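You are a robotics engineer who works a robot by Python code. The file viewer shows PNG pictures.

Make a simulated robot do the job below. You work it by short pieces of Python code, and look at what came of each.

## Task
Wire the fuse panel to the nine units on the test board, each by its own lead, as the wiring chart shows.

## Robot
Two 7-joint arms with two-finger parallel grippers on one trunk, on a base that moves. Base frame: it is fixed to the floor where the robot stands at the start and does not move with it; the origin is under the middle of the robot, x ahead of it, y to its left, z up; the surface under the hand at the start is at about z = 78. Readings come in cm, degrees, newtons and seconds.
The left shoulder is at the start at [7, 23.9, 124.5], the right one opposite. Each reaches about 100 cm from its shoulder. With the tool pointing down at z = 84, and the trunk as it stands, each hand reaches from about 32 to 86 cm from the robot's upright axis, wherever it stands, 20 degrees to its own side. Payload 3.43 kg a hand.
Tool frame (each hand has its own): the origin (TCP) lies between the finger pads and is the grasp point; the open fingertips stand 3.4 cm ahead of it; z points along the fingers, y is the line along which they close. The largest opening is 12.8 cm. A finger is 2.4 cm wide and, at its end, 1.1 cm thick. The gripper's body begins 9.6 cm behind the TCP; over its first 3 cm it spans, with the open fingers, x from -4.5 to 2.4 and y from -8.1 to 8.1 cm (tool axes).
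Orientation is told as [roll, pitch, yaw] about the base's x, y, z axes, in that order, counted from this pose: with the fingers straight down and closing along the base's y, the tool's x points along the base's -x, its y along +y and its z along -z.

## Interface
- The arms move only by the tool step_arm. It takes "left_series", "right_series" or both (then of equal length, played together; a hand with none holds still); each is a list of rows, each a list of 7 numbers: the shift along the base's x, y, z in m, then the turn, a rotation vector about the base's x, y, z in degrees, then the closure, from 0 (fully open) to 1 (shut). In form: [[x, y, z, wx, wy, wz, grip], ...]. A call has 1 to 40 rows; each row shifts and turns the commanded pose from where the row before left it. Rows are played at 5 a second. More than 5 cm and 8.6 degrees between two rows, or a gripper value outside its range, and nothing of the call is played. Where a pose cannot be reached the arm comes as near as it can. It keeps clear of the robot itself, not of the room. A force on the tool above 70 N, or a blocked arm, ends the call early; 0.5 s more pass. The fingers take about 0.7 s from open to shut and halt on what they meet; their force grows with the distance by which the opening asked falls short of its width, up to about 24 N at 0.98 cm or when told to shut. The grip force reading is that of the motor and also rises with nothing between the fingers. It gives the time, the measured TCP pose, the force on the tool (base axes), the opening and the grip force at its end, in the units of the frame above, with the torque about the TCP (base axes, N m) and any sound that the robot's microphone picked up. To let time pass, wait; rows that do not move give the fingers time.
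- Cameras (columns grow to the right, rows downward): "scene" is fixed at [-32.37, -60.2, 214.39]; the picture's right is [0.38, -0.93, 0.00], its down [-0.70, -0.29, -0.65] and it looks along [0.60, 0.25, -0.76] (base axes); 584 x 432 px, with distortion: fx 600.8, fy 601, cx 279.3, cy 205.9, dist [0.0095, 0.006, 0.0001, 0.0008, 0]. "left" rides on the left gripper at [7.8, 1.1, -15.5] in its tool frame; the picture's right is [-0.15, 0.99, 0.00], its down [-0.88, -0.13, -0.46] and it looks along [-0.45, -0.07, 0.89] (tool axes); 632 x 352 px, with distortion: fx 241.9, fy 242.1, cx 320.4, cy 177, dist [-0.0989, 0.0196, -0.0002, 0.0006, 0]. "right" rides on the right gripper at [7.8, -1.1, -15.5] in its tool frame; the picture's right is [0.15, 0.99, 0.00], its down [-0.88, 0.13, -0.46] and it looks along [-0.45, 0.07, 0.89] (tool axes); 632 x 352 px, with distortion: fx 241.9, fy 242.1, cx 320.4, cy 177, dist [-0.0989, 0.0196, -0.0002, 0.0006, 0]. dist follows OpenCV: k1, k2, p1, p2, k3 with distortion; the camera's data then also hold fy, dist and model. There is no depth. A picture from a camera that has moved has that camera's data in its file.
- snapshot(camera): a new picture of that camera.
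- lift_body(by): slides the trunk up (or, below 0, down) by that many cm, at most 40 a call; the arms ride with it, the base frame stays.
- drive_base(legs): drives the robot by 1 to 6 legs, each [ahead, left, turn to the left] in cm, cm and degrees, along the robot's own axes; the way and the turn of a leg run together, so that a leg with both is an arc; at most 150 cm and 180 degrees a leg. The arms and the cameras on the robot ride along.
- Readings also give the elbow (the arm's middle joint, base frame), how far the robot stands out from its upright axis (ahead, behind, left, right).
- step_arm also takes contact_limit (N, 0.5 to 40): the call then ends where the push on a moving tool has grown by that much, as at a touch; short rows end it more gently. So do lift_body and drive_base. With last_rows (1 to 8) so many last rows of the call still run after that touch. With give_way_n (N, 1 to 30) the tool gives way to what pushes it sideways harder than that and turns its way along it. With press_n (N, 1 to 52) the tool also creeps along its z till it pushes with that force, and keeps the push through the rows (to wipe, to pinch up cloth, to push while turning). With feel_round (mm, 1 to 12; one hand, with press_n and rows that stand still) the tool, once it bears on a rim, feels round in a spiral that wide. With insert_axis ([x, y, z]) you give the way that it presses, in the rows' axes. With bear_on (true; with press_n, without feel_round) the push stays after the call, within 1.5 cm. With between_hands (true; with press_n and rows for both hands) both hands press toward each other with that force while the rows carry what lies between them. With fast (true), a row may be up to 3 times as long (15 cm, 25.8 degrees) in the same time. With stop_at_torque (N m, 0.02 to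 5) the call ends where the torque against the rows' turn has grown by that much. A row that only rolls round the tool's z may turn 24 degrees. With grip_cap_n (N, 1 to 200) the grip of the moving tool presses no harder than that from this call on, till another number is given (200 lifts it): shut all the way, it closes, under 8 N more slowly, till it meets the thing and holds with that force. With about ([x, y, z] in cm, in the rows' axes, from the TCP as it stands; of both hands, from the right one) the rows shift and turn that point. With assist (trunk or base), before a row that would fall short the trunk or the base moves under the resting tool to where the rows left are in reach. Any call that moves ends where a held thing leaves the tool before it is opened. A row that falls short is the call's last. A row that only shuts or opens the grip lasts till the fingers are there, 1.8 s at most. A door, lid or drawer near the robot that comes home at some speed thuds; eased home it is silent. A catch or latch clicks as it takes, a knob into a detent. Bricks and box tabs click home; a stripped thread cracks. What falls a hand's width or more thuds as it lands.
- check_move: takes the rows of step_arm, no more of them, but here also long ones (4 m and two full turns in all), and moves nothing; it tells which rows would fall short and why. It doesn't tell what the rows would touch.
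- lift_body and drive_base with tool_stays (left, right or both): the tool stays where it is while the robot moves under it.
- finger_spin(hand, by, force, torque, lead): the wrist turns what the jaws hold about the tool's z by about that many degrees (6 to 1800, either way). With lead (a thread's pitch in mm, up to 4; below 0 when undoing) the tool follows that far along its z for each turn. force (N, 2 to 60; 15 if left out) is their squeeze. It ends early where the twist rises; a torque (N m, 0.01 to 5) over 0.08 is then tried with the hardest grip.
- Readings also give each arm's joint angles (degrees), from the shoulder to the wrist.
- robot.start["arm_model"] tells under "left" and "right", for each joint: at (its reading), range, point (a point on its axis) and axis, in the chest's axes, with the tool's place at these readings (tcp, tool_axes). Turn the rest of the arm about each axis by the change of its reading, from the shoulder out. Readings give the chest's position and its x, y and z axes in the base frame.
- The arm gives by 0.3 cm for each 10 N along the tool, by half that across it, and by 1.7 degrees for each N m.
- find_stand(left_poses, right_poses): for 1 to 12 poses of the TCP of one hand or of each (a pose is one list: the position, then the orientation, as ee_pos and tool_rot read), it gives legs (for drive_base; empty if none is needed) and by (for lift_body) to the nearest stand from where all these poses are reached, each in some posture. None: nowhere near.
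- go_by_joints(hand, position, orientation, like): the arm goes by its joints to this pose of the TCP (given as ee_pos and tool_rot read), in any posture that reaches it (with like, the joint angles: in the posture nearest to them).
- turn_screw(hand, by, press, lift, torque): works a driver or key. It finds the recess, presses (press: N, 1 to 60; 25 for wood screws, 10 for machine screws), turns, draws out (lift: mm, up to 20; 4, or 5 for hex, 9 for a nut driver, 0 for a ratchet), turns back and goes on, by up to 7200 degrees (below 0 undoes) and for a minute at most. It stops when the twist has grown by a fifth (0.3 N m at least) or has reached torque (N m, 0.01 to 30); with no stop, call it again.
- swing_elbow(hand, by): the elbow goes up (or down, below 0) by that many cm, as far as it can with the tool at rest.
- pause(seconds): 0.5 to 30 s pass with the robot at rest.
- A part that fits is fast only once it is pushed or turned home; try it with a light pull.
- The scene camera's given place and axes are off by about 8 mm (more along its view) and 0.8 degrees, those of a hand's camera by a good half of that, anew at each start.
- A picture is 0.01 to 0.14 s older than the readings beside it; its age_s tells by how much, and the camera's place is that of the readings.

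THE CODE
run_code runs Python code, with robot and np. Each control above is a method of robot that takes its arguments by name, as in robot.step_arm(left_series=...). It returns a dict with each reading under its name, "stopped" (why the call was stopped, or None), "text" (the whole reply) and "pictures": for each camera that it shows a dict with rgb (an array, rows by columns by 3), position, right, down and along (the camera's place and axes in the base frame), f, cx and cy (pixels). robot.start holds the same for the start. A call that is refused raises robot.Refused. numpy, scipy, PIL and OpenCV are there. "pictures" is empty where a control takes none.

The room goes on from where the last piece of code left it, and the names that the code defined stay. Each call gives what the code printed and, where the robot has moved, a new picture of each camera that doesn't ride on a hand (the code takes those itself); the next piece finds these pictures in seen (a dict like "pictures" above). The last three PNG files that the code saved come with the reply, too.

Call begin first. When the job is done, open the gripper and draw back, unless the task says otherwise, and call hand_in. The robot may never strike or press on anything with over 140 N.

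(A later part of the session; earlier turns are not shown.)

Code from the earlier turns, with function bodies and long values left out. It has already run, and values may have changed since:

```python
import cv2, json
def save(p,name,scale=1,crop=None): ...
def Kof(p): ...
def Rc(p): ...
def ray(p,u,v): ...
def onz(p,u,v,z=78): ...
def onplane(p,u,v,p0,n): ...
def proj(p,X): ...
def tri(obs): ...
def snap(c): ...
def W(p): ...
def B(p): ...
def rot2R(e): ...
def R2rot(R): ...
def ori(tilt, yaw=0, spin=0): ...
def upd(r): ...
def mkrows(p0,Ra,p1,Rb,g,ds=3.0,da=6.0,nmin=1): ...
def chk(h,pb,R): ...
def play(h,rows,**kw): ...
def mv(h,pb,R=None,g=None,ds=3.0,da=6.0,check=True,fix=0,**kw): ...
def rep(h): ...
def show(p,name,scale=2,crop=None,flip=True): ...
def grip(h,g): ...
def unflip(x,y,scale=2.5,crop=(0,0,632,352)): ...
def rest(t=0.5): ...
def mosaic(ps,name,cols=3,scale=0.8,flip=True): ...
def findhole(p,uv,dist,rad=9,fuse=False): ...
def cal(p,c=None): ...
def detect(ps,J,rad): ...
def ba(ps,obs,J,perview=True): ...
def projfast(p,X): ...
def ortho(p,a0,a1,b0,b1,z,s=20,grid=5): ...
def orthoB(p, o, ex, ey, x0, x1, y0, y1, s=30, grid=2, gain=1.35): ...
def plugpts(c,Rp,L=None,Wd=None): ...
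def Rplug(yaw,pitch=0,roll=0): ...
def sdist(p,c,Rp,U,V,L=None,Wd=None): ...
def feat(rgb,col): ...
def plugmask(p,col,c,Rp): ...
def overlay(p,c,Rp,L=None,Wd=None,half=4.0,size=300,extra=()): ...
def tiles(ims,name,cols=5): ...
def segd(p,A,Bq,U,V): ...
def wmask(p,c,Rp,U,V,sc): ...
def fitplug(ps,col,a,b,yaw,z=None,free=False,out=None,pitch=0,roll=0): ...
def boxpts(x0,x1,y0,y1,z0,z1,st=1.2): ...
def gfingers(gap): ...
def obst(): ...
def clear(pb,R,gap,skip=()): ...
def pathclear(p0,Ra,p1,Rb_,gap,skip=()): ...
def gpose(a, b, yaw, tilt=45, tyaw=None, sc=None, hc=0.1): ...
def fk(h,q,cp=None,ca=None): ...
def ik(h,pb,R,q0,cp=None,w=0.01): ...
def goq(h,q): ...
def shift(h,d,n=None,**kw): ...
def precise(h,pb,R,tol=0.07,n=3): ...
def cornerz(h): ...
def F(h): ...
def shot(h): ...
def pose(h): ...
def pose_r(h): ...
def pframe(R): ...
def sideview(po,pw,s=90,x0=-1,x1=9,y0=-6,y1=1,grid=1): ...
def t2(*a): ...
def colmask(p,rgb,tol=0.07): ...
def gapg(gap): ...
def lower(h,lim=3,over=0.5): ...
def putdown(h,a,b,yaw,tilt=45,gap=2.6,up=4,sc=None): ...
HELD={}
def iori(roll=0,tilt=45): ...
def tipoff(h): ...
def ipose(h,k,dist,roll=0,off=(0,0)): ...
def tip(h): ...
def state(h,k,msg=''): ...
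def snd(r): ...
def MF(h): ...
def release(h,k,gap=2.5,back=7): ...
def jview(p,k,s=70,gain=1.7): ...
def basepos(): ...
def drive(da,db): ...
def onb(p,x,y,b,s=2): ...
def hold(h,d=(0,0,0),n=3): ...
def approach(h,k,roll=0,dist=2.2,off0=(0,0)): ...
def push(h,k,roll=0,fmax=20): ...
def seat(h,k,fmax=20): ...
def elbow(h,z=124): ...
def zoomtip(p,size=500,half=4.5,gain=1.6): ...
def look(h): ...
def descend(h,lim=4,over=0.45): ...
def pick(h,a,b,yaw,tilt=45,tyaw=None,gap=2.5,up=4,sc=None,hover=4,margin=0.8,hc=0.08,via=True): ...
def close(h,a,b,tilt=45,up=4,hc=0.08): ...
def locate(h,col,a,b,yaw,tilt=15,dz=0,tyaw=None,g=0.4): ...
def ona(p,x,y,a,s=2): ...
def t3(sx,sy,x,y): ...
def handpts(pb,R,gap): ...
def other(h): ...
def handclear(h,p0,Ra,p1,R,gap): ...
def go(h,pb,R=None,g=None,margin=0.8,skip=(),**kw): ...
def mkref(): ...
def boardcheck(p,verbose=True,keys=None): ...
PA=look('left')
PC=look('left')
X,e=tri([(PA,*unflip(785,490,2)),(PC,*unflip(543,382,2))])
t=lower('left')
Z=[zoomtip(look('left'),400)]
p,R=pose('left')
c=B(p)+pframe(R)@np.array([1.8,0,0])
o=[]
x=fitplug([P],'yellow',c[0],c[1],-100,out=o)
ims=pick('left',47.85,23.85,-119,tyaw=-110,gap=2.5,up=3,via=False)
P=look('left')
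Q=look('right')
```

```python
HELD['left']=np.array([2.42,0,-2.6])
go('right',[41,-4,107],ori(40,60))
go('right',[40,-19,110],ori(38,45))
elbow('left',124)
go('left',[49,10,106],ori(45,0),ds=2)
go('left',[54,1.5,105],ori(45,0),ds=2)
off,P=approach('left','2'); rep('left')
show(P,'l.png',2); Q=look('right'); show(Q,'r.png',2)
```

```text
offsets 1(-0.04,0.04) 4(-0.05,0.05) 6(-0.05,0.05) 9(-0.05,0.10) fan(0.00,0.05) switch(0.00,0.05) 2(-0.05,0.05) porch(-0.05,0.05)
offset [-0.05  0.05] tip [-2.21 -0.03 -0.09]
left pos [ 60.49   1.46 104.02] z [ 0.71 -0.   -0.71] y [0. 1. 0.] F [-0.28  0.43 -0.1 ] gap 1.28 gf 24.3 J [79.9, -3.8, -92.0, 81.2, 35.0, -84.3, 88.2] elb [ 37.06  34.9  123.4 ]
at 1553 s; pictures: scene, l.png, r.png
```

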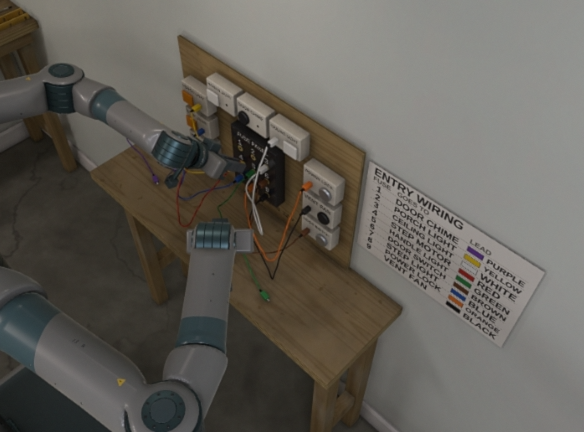

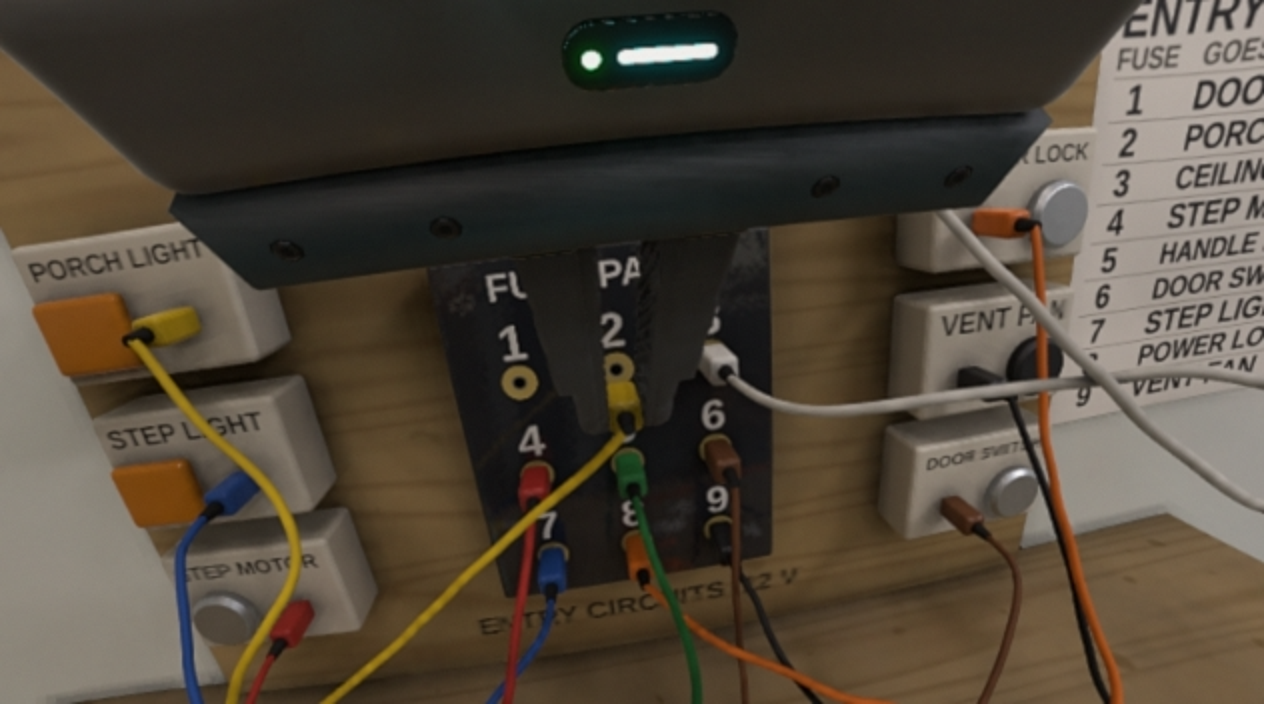

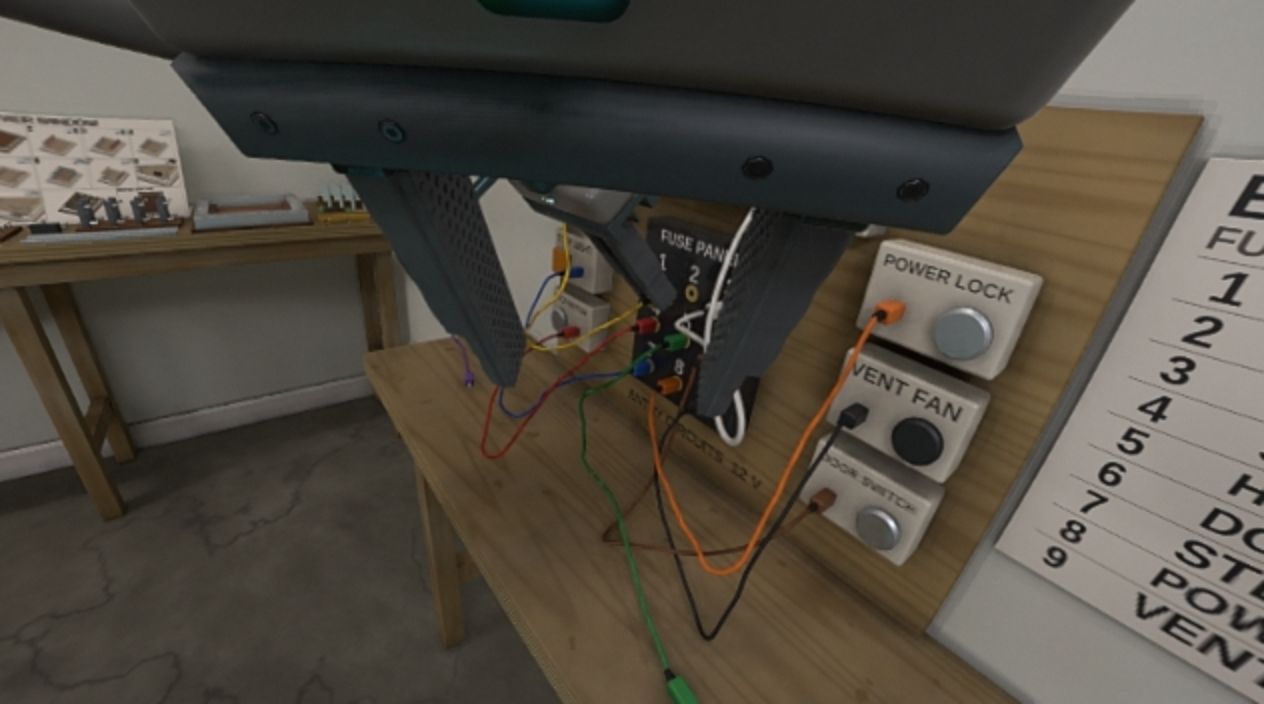

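```python
ok=push('left','2'); print(ok)
if ok:
    release('left','2',gap=2.0)
P=look('left'); show(P,'l.png',2)
```

```text
before entry [-0.74  0.07  0.03] err [ 0.03 -0.06]
entry True [ 0.23 -0.16  0.05] [-1.12 -2.21 -2.3 ]
0.19:-4.7 0.35:-7.7 0.56:-9.5 0.78:-10.0 0.84:-9.5*snap 0.88:-8.9 0.83:-14.1 lat [ 0.59 -1.85] tip [ 0.83 -0.04  0.06]
pull 0.77:-9.5 0.90:-5.8 0.89:0.7
True
released 2 F [-0.33  0.3   0.5 ]
at 1573 s; pictures: scene, l.png
```

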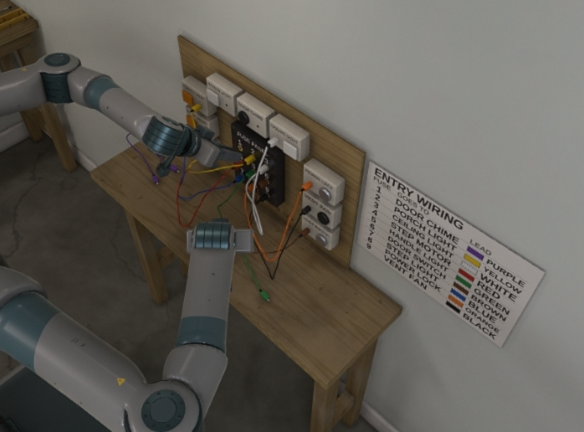

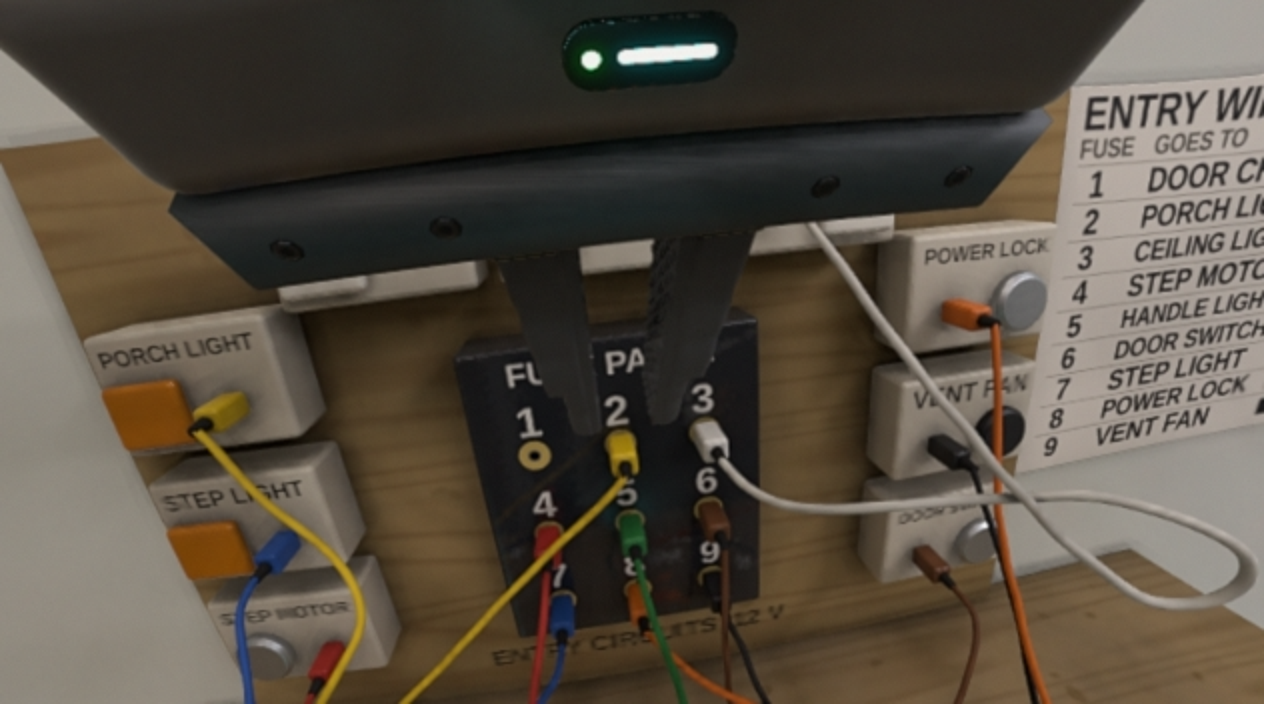

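```python
go('left',[48,8,113],ori(40,0))
go('left',[42,32,108],ori(35,-20),g=0.3)
go('left',[44,34,94],ori(35,0))
PA=look('left'); show(PA,'l0.png',2)
go('left',[52,42,92],ori(30,-75))
PB=look('left'); show(PB,'l.png',2)
o=[]
xP1=fitplug([PA,PB],'purple',54.9,33.3,-120,out=o); xP2=fitplug([PA,PB],'purple',62,32.7,-88,out=o)
print(xP1,xP2); 
for P in (PA,PB): print(fitplug([P],'purple',*xP1),fitplug([P],'purple',*xP2))
tiles([cv2.resize(i,(300,300)) for i in o],'o1.png'); rep('left')
```

```text
[  55.04   33.19 -108.17] [ 62.04  32.64 -83.83]
[  54.99   33.2  -110.82] [ 61.97  32.66 -85.  ]
[  55.07   33.15 -106.97] [ 62.09  32.55 -83.5 ]
left pos [52.06 42.12 91.87] z [ 0.13 -0.48 -0.87] y [ 0.97  0.26 -0.  ] F [-0.69 -0.16  0.1 ] gap 8.99 gf 0.1 J [83.5, 50.9, -108.7, 93.0, 106.6, -42.6, -44.6] elb [ 24.38  71.99 126.31]
at 1583 s; pictures: scene, l0.png, l.png, o1.png
```

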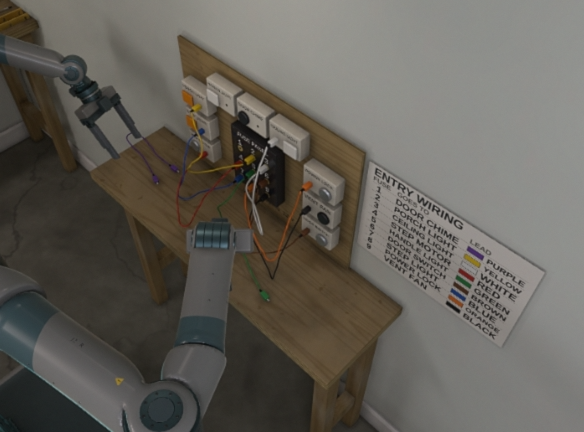

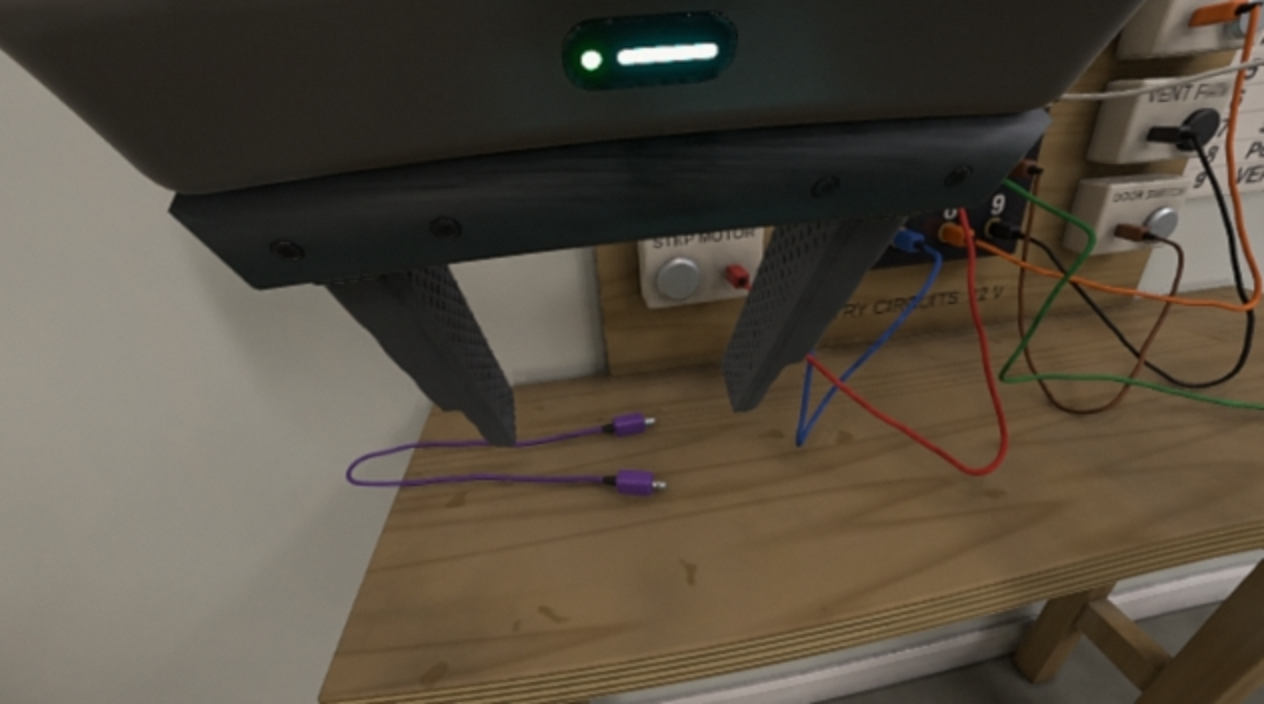

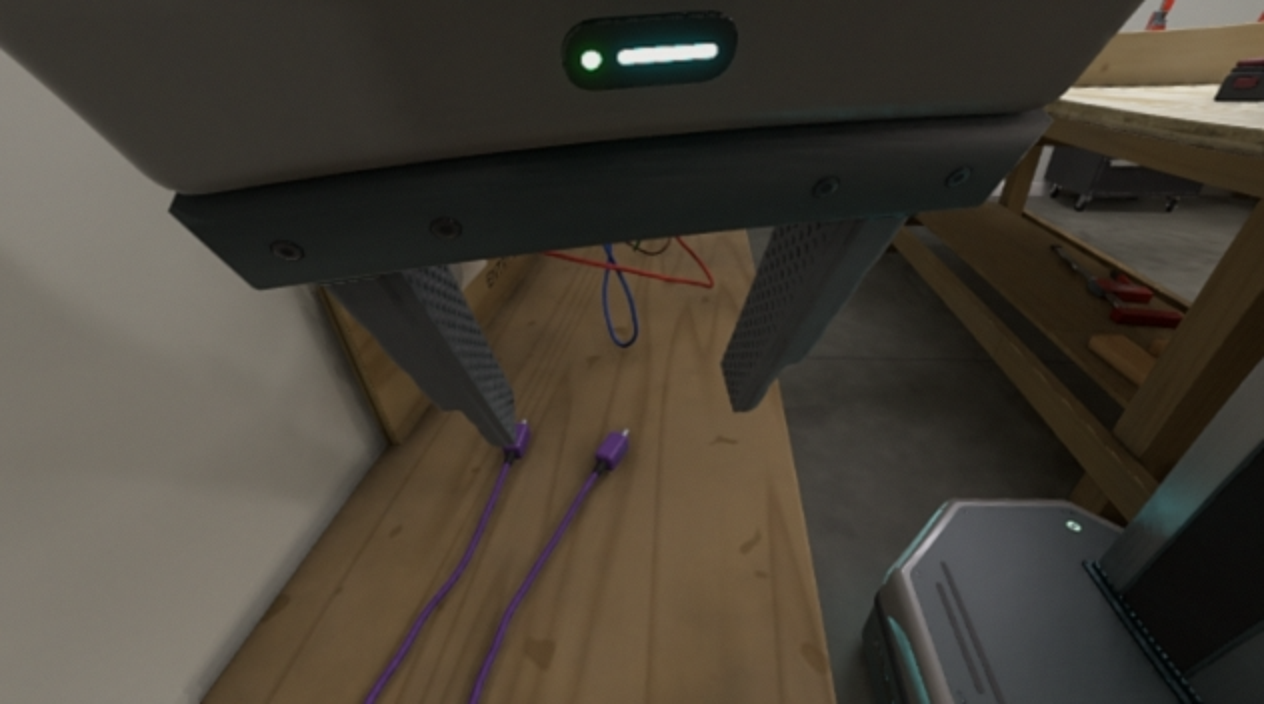

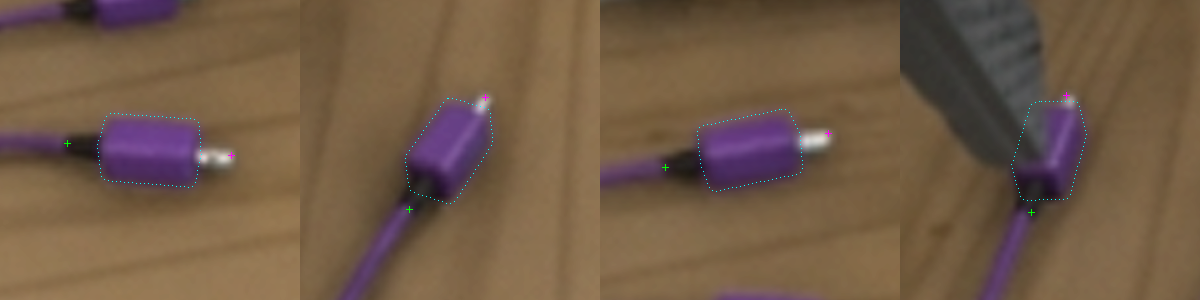

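```python
for (a,b,y) in [(49,24,0),(49,24,-20),(50,26,0)]:
    pb,R=gpose(a,b,y,45,None,-0.85)
    print(a,b,y,chk('right',pb,R))
```

```text
49 24 0 {'stopped': None, 'text': 'every row is in reach', 'every row is in reach': '', 'pictures': {}}
49 24 -20 {'stopped': None, 'text': 'every row is in reach', 'every row is in reach': '', 'pictures': {}}
50 26 0 {'stopped': None, 'text': 'every row is in reach', 'every row is in reach': '', 'pictures': {}}
at 1583 s; pictures: scene
```

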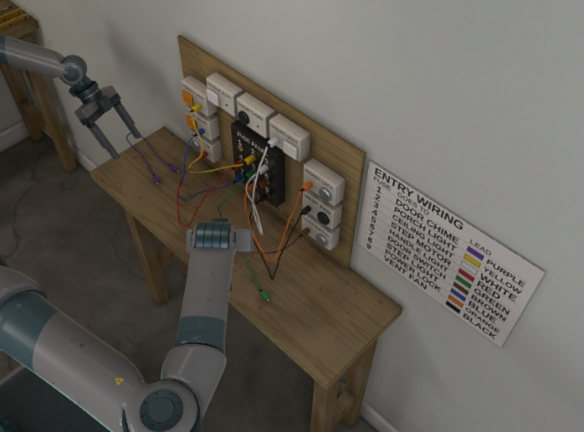

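```python
grip('left',gapg(2.5))
go('left',[55,37,88],ori(45,-100))
ims=pick('left',55.04,33.19,-109,tyaw=-100,gap=2.5,up=2.5)
tiles(ims,'o1.png')
go('left',[49,31,84],ori(45,-85),ds=1.5)
go('left',[47.5,26,84],ori(45,-15),ds=1.5)
putdown('left',50,25,-12,sc=-0.9,up=5)
P=look('left'); show(P,'l.png',2); xP1=fitplug([P],'purple',50,25,-12); print(xP1); rep('left')
```

```text
touch True 77.97 xy err [-0.08 -0.11]
gap 1.31 plug centre in hand [ 2.27  0.12 -2.65] corner 78.07
gap after lift 1.31 F [ 0.85  0.01 -0.1 ]
touch True 78.04
[ 50.53  24.32 -38.54]
left pos [47.65 25.58 86.22] z [ 0.69 -0.14 -0.71] y [0.21 0.98 0.  ] F [0.39 0.37 0.4 ] gap 2.61 gf 0.1 J [24.2, 25.1, -52.5, 115.9, 3.1, -77.0, 47.0] elb [13.12 56.7  95.32]
at 1608 s; pictures: scene, o1.png, l.png
```

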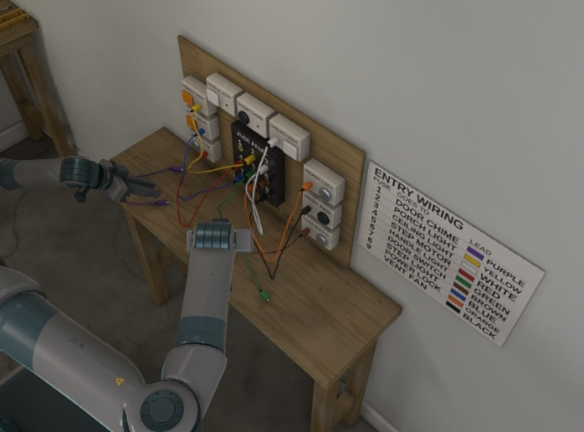

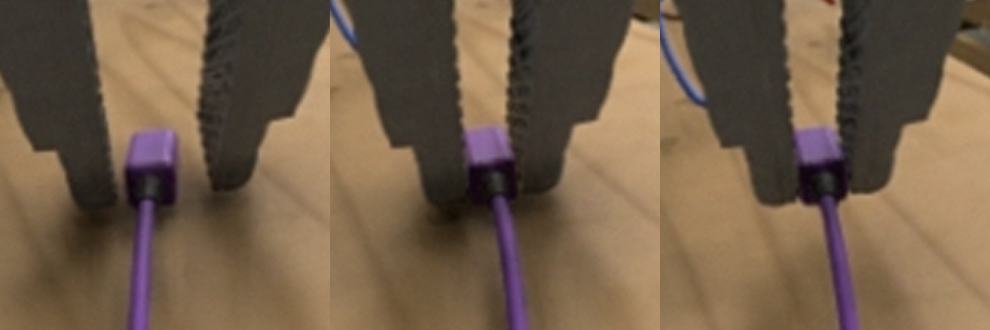

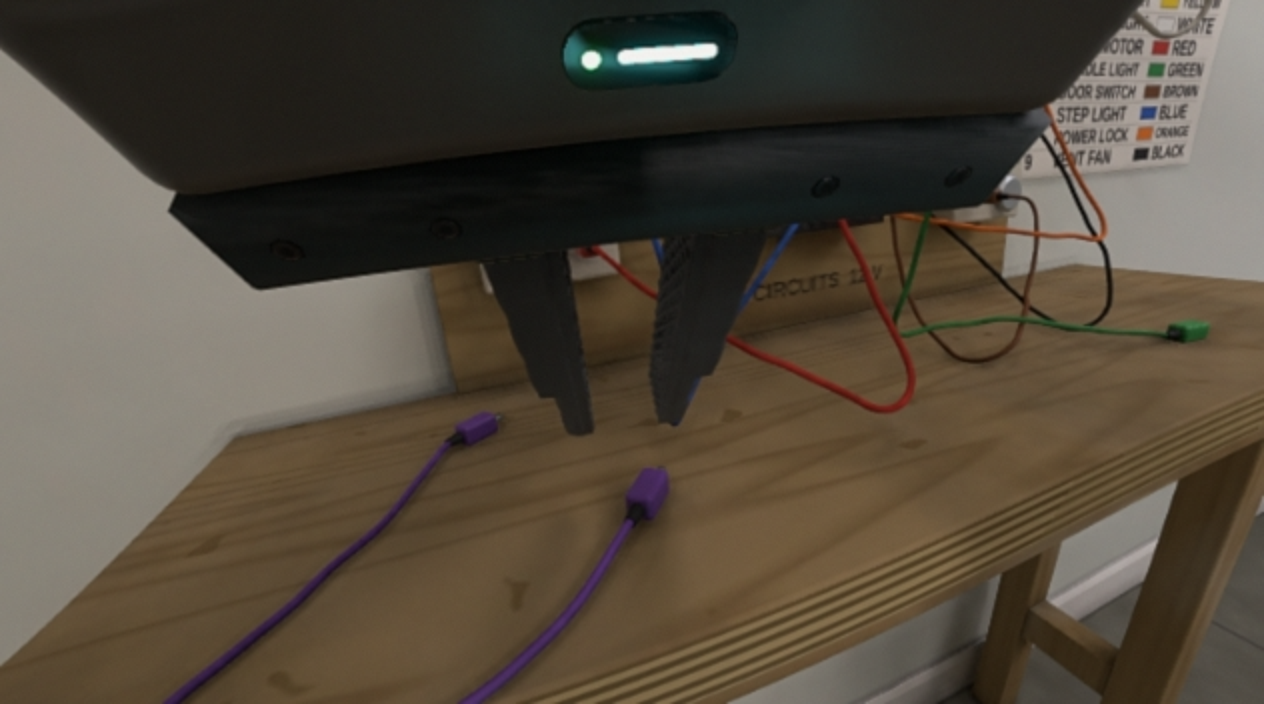

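```python
go('left',[46,29,94],ori(35,-15))
elbow('left',122)
go('left',[50,34,97],ori(15,-20),g=0.2)
PA=look('left'); show(PA,'l.png',2); save(ortho(PA,34,70,12,56,78.7,22),'o.png'); rep('left')
xP1=fitplug([P,PA],'purple',*xP1); xP2=fitplug([P,PA],'purple',62,32.6,-50); print(xP1,xP2)
```

```text
left pos [49.93 33.74 97.19] z [ 0.24 -0.09 -0.97] y [0.34 0.94 0.  ] F [ 0.71  0.39 -0.3 ] gap 10.23 gf 0.1 J [88.3, 39.3, -104.9, 109.7, 70.3, -66.3, 55.1] elb [ 30.03  65.68 128.89]
[ 50.49  24.28 -39.6 ] [ 62.29  31.95 -54.36]
at 1614 s; pictures: scene, l.png, o.png
```

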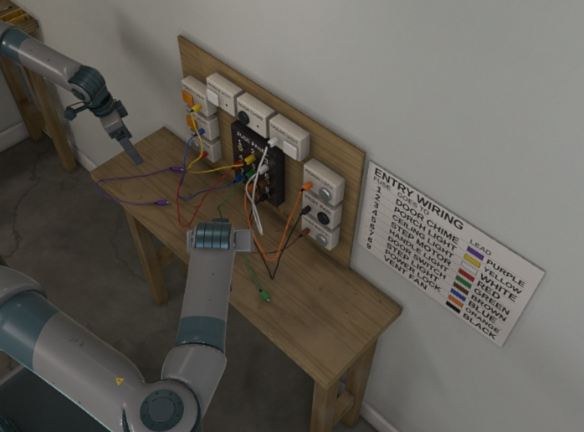

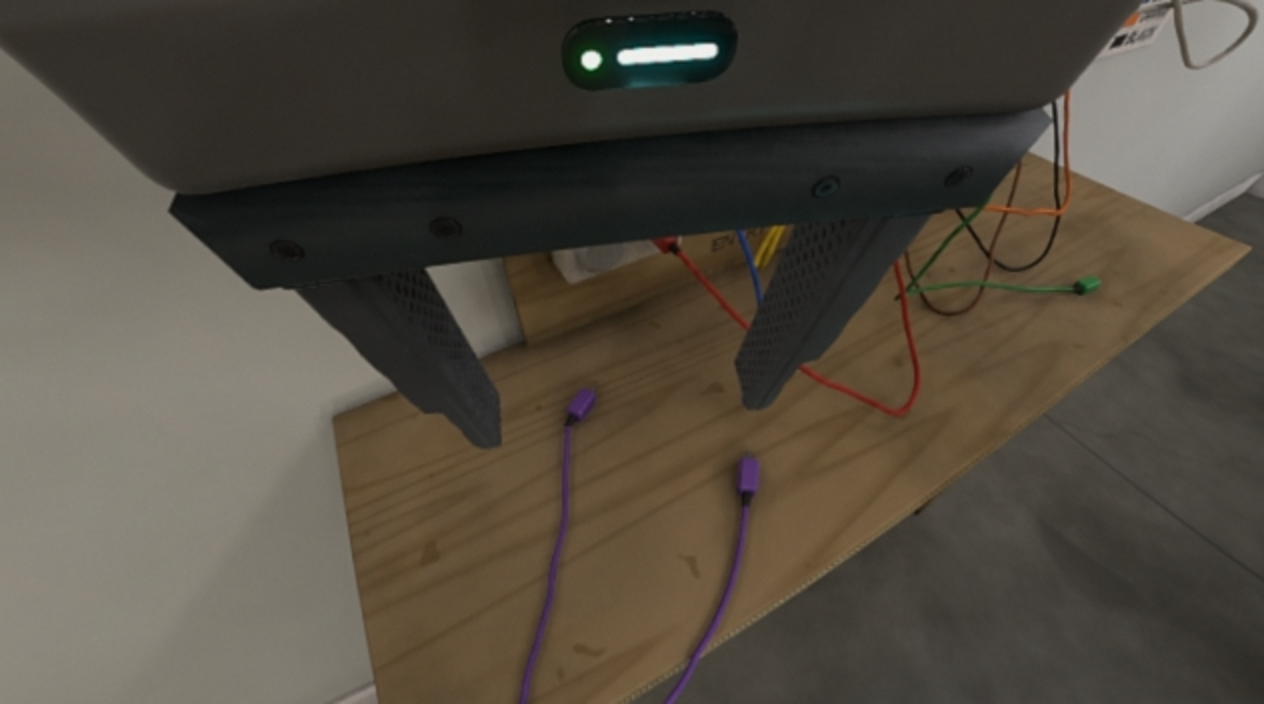

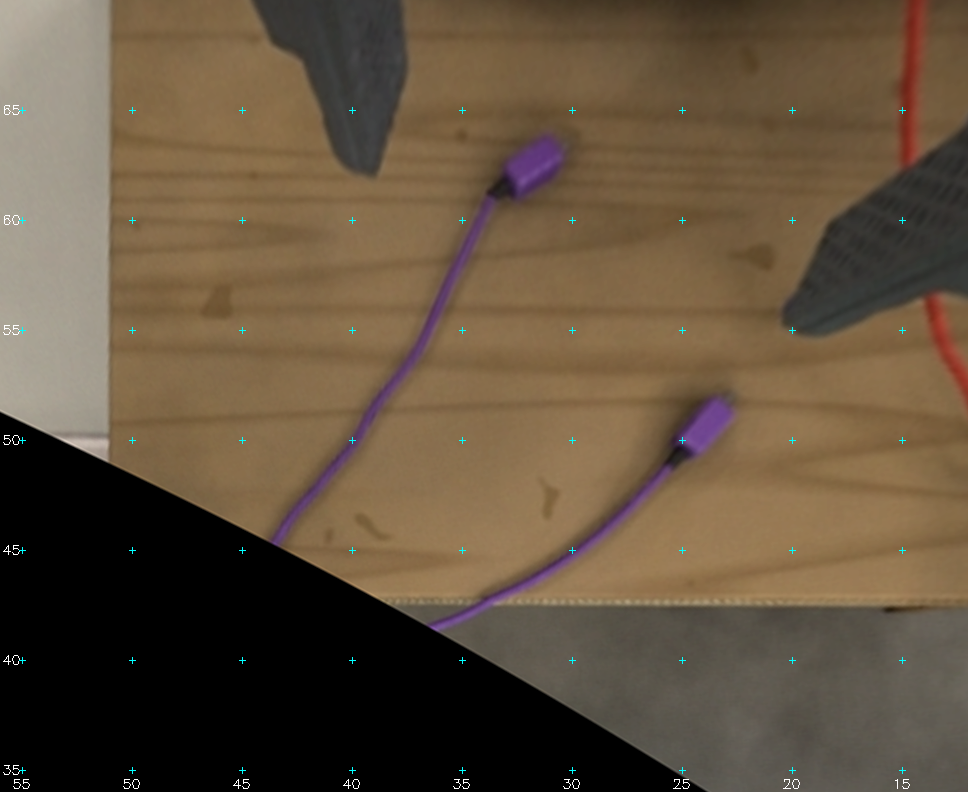

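```python
go('left',[50,42,97],ori(30,-50),g=gapg(2.5))
go('left',[58,42,90],ori(45,-68))
go('right',[42,0,108],ori(35,15),g=gapg(2.5))
go('right',[44,20,100],ori(38,-10))
elbow('right',122)
pb,R=gpose(xP1[0],xP1[1],xP1[2],45,-22,-0.85)
go('right',pb+[0,0,5],R)
Q=look('right'); o=[]; x=fitplug([Q],'purple',*xP1,out=o); print(x, fitplug([Q,PA],'purple',*xP1))
show(Q,'r.png',2); save(cv2.resize(o[0],(330,330)),'o1.png'); rep('right'); rep('left')
```

```text
[ 50.61  24.18 -39.24] [ 50.55  24.17 -39.77]
right pos [47.99 24.95 86.46] z [ 0.65 -0.26 -0.71] y [0.37 0.93 0.  ] F [-0.21 -0.3   0.7 ] gap 2.5 gf 0.1 J [66.2, -3.0, -106.0, 88.8, 27.6, -100.0, 121.9] elb [ 34.25  -1.68 112.82]
left pos [57.87 42.12 89.94] z [ 0.27 -0.66 -0.7 ] y [ 0.93  0.38 -0.  ] F [-0.33  0.84  0.5 ] gap 2.54 gf 0.0 J [66.9, 49.7, -90.1, 80.1, 119.5, -38.4, -61.8] elb [ 22.87  71.74 119.03]
at 1624 s; pictures: scene, r.png, o1.png
```

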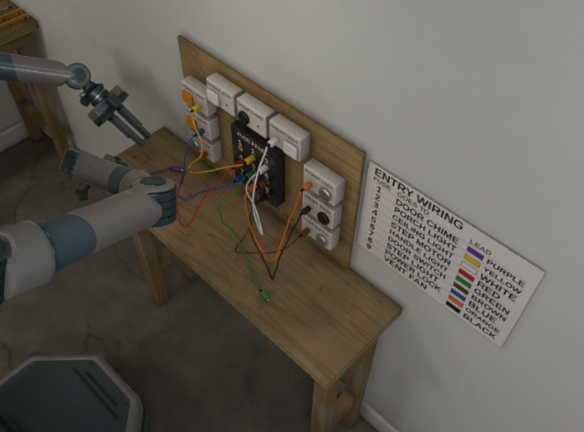

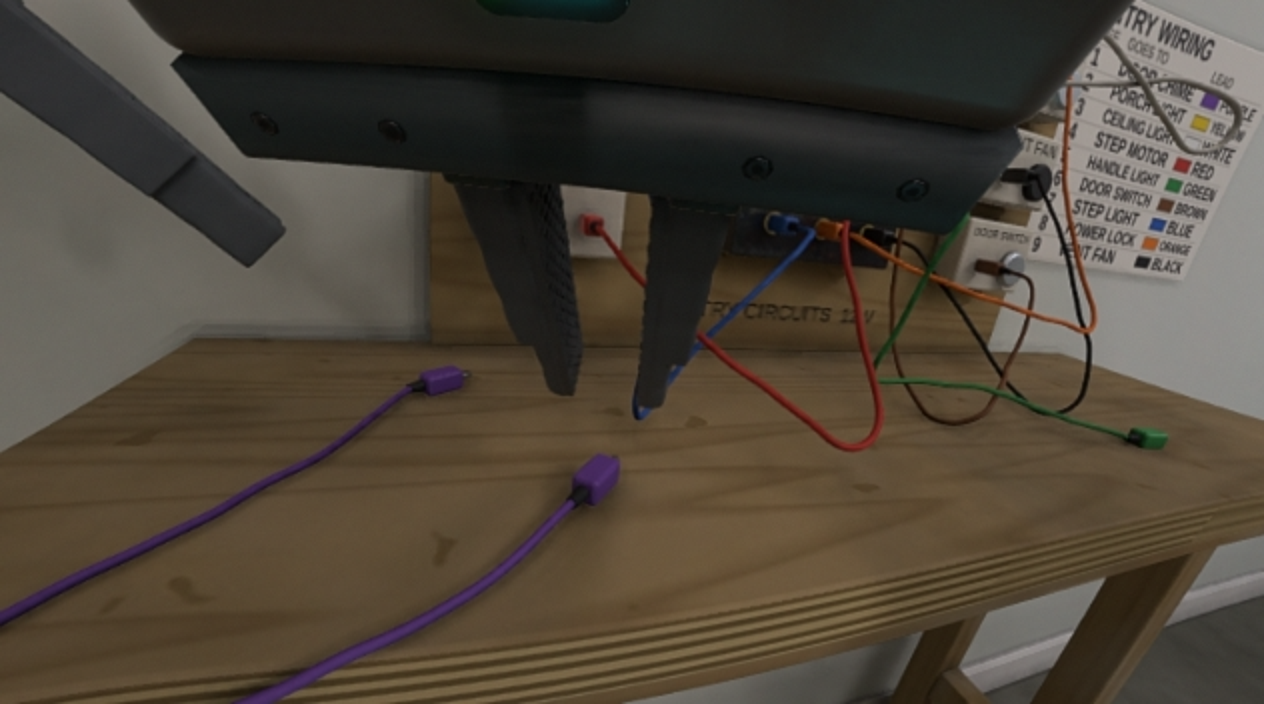

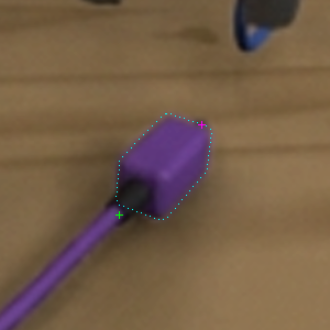

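```python
ims=pick('right',50.58,24.18,-39.5,tyaw=-26,gap=2.6,up=1.5,via=False)
PB=look('left'); Q=look('right'); o=[]
x=fitplug([PB],'purple',*xP2,out=o); print(x,fitplug([Q],'purple',*xP2)); xP2=fitplug([PB,Q],'purple',*xP2); print(xP2)
tiles(ims+[cv2.resize(o[0],(330,330))],'o1.png'); show(PB,'l.png',2); rep('right')
```

```text
touch True 77.97 xy err [ 0.08 -0.12]
gap 1.33 plug centre in hand [ 2.3   0.05 -2.51] corner 77.97
gap after lift 1.33 F [-0.72  0.47  0.1 ]
[ 62.43  31.72 -59.42] [ 62.68  31.88 -49.3 ]
[ 62.41  31.85 -58.48]
right pos [48.58 25.1  82.94] z [ 0.63 -0.31 -0.71] y [ 0.43  0.9  -0.  ] F [-0.5  -0.09  0.4 ] gap 1.33 gf 24.1 J [63.1, -5.3, -106.9, 81.0, 26.8, -97.9, 123.4] elb [ 32.88   0.35 110.96]
at 1639 s; pictures: scene, o1.png, l.png
```

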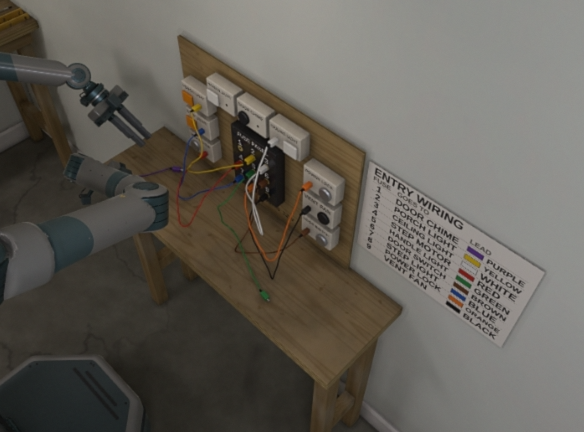

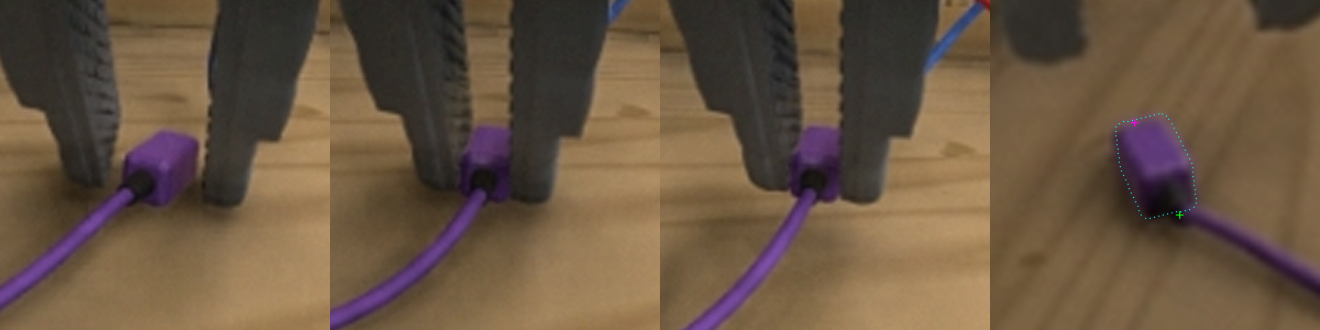

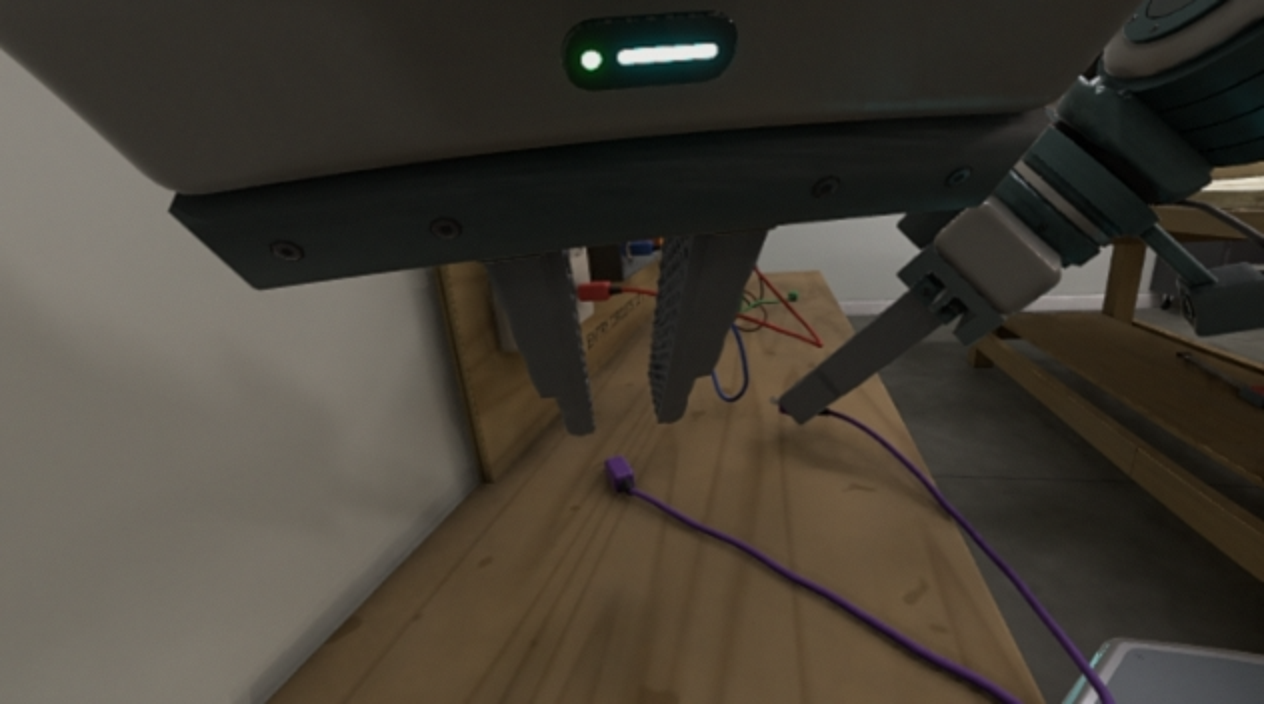

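```python
ims=pick('left',62.42,31.8,-58,tyaw=-64,gap=2.6,up=3)
tiles(ims,'o1.png'); rep('left'); Q=look('right'); show(Q,'r.png',2); P=look('left')
save(sideview(Q,P,s=110,x0=-2,x1=7,y0=-6,y1=1),'o2.png')
```

```text
touch True 77.93 xy err [-0.02  0.02]
gap 1.32 plug centre in hand [ 2.31  0.01 -2.6 ] corner 78.08
gap after lift 1.32 F [-0.1  -0.58 -0.5 ]
left pos [61.4  33.96 84.4 ] z [ 0.31 -0.64 -0.7 ] y [0.9  0.44 0.  ] F [0.25 0.74 0.5 ] gap 1.32 gf 24.4 J [63.8, 38.2, -91.1, 72.4, 112.6, -31.2, -53.7] elb [ 27.07  64.96 114.75]
at 1651 s; pictures: scene, o1.png, r.png, o2.png
```

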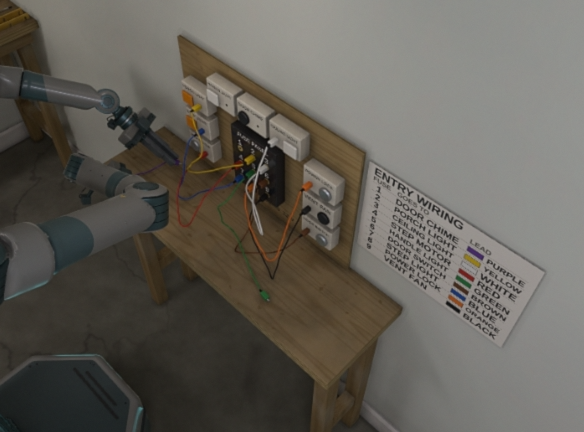

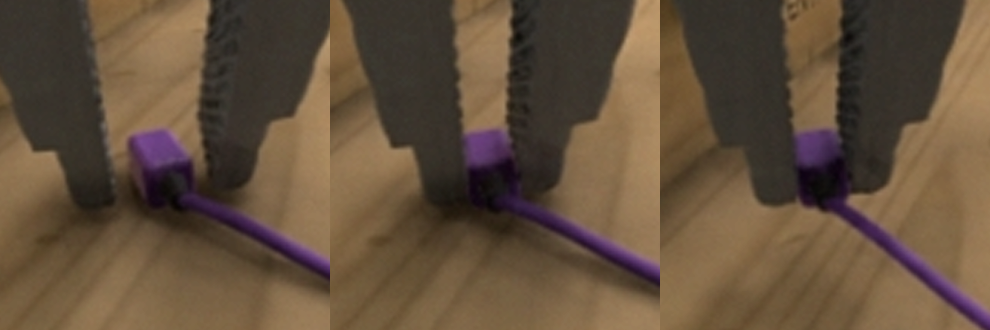

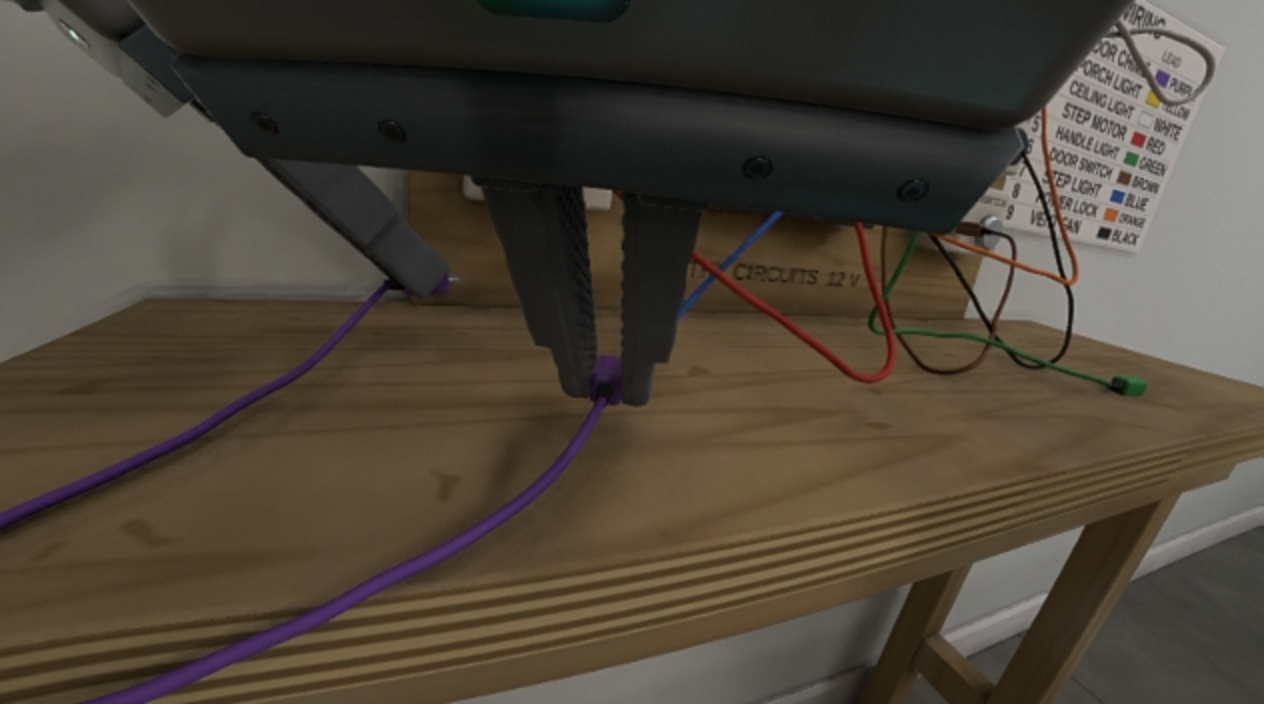

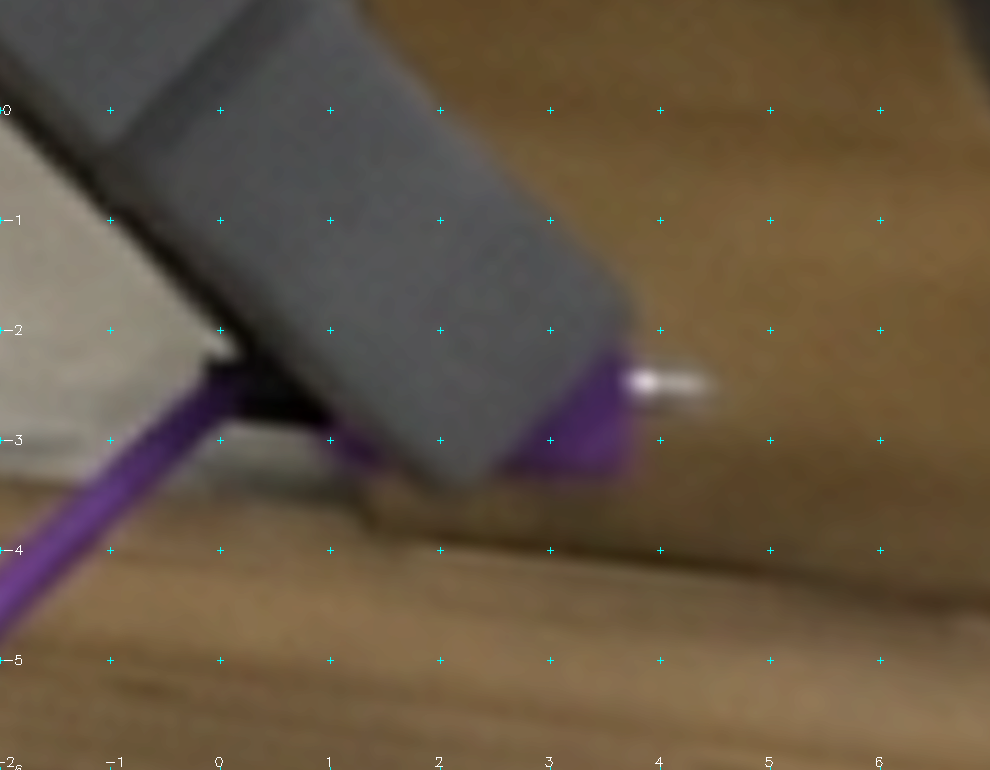

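```python
HELD['left']=np.array([2.3,0,-2.58]); HELD['right']=np.array([2.32,0,-2.55])
def dd(): print('tips apart',round(np.linalg.norm(B(pose('left')[0])-B(pose('right')[0])),1))
go('right',[44,19,94],ori(45,-8),ds=2); dd()
go('left',[55,39,89],ori(45,-55),ds=2); dd()
go('left',[47,39,98],ori(45,-25),ds=2); dd()
go('right',[46,8,105],ori(45,0),ds=2); dd()
elbow('right',124); elbow('left',124)
go('left',[47,29,107],ori(45,0),ds=2); dd()
go('right',[46,-4,110],ori(45,10),ds=2); dd()
P=look('left'); show(P,'l.png',2); Q=look('right'); show(Q,'r.png',2); rep('left'); rep('right')
```

```text
tips apart 24.9
tips apart 23.2
tips apart 20.5
tips apart 32.0
tips apart 21.3
tips apart 33.1
left pos [ 47.03  29.   106.98] z [ 0.7  -0.   -0.71] y [ 0.  1. -0.] F [-0.56 -0.22 -0.6 ] gap 1.31 gf 24.3 J [80.0, 34.9, -91.0, 133.4, 34.7, -96.0, 95.2] elb [ 31.45  62.67 123.9 ]
right pos [ 45.9   -3.93 110.14] z [ 0.7   0.12 -0.71] y [-0.17  0.98  0.  ] F [ 0.61 -0.73 -0.1 ] gap 1.33 gf 24.0 J [94.6, 54.2, -103.4, 139.8, 38.6, -74.4, 86.2] elb [ 23.4  -39.74 132.07]
at 1666 s; pictures: scene, l.png, r.png
```

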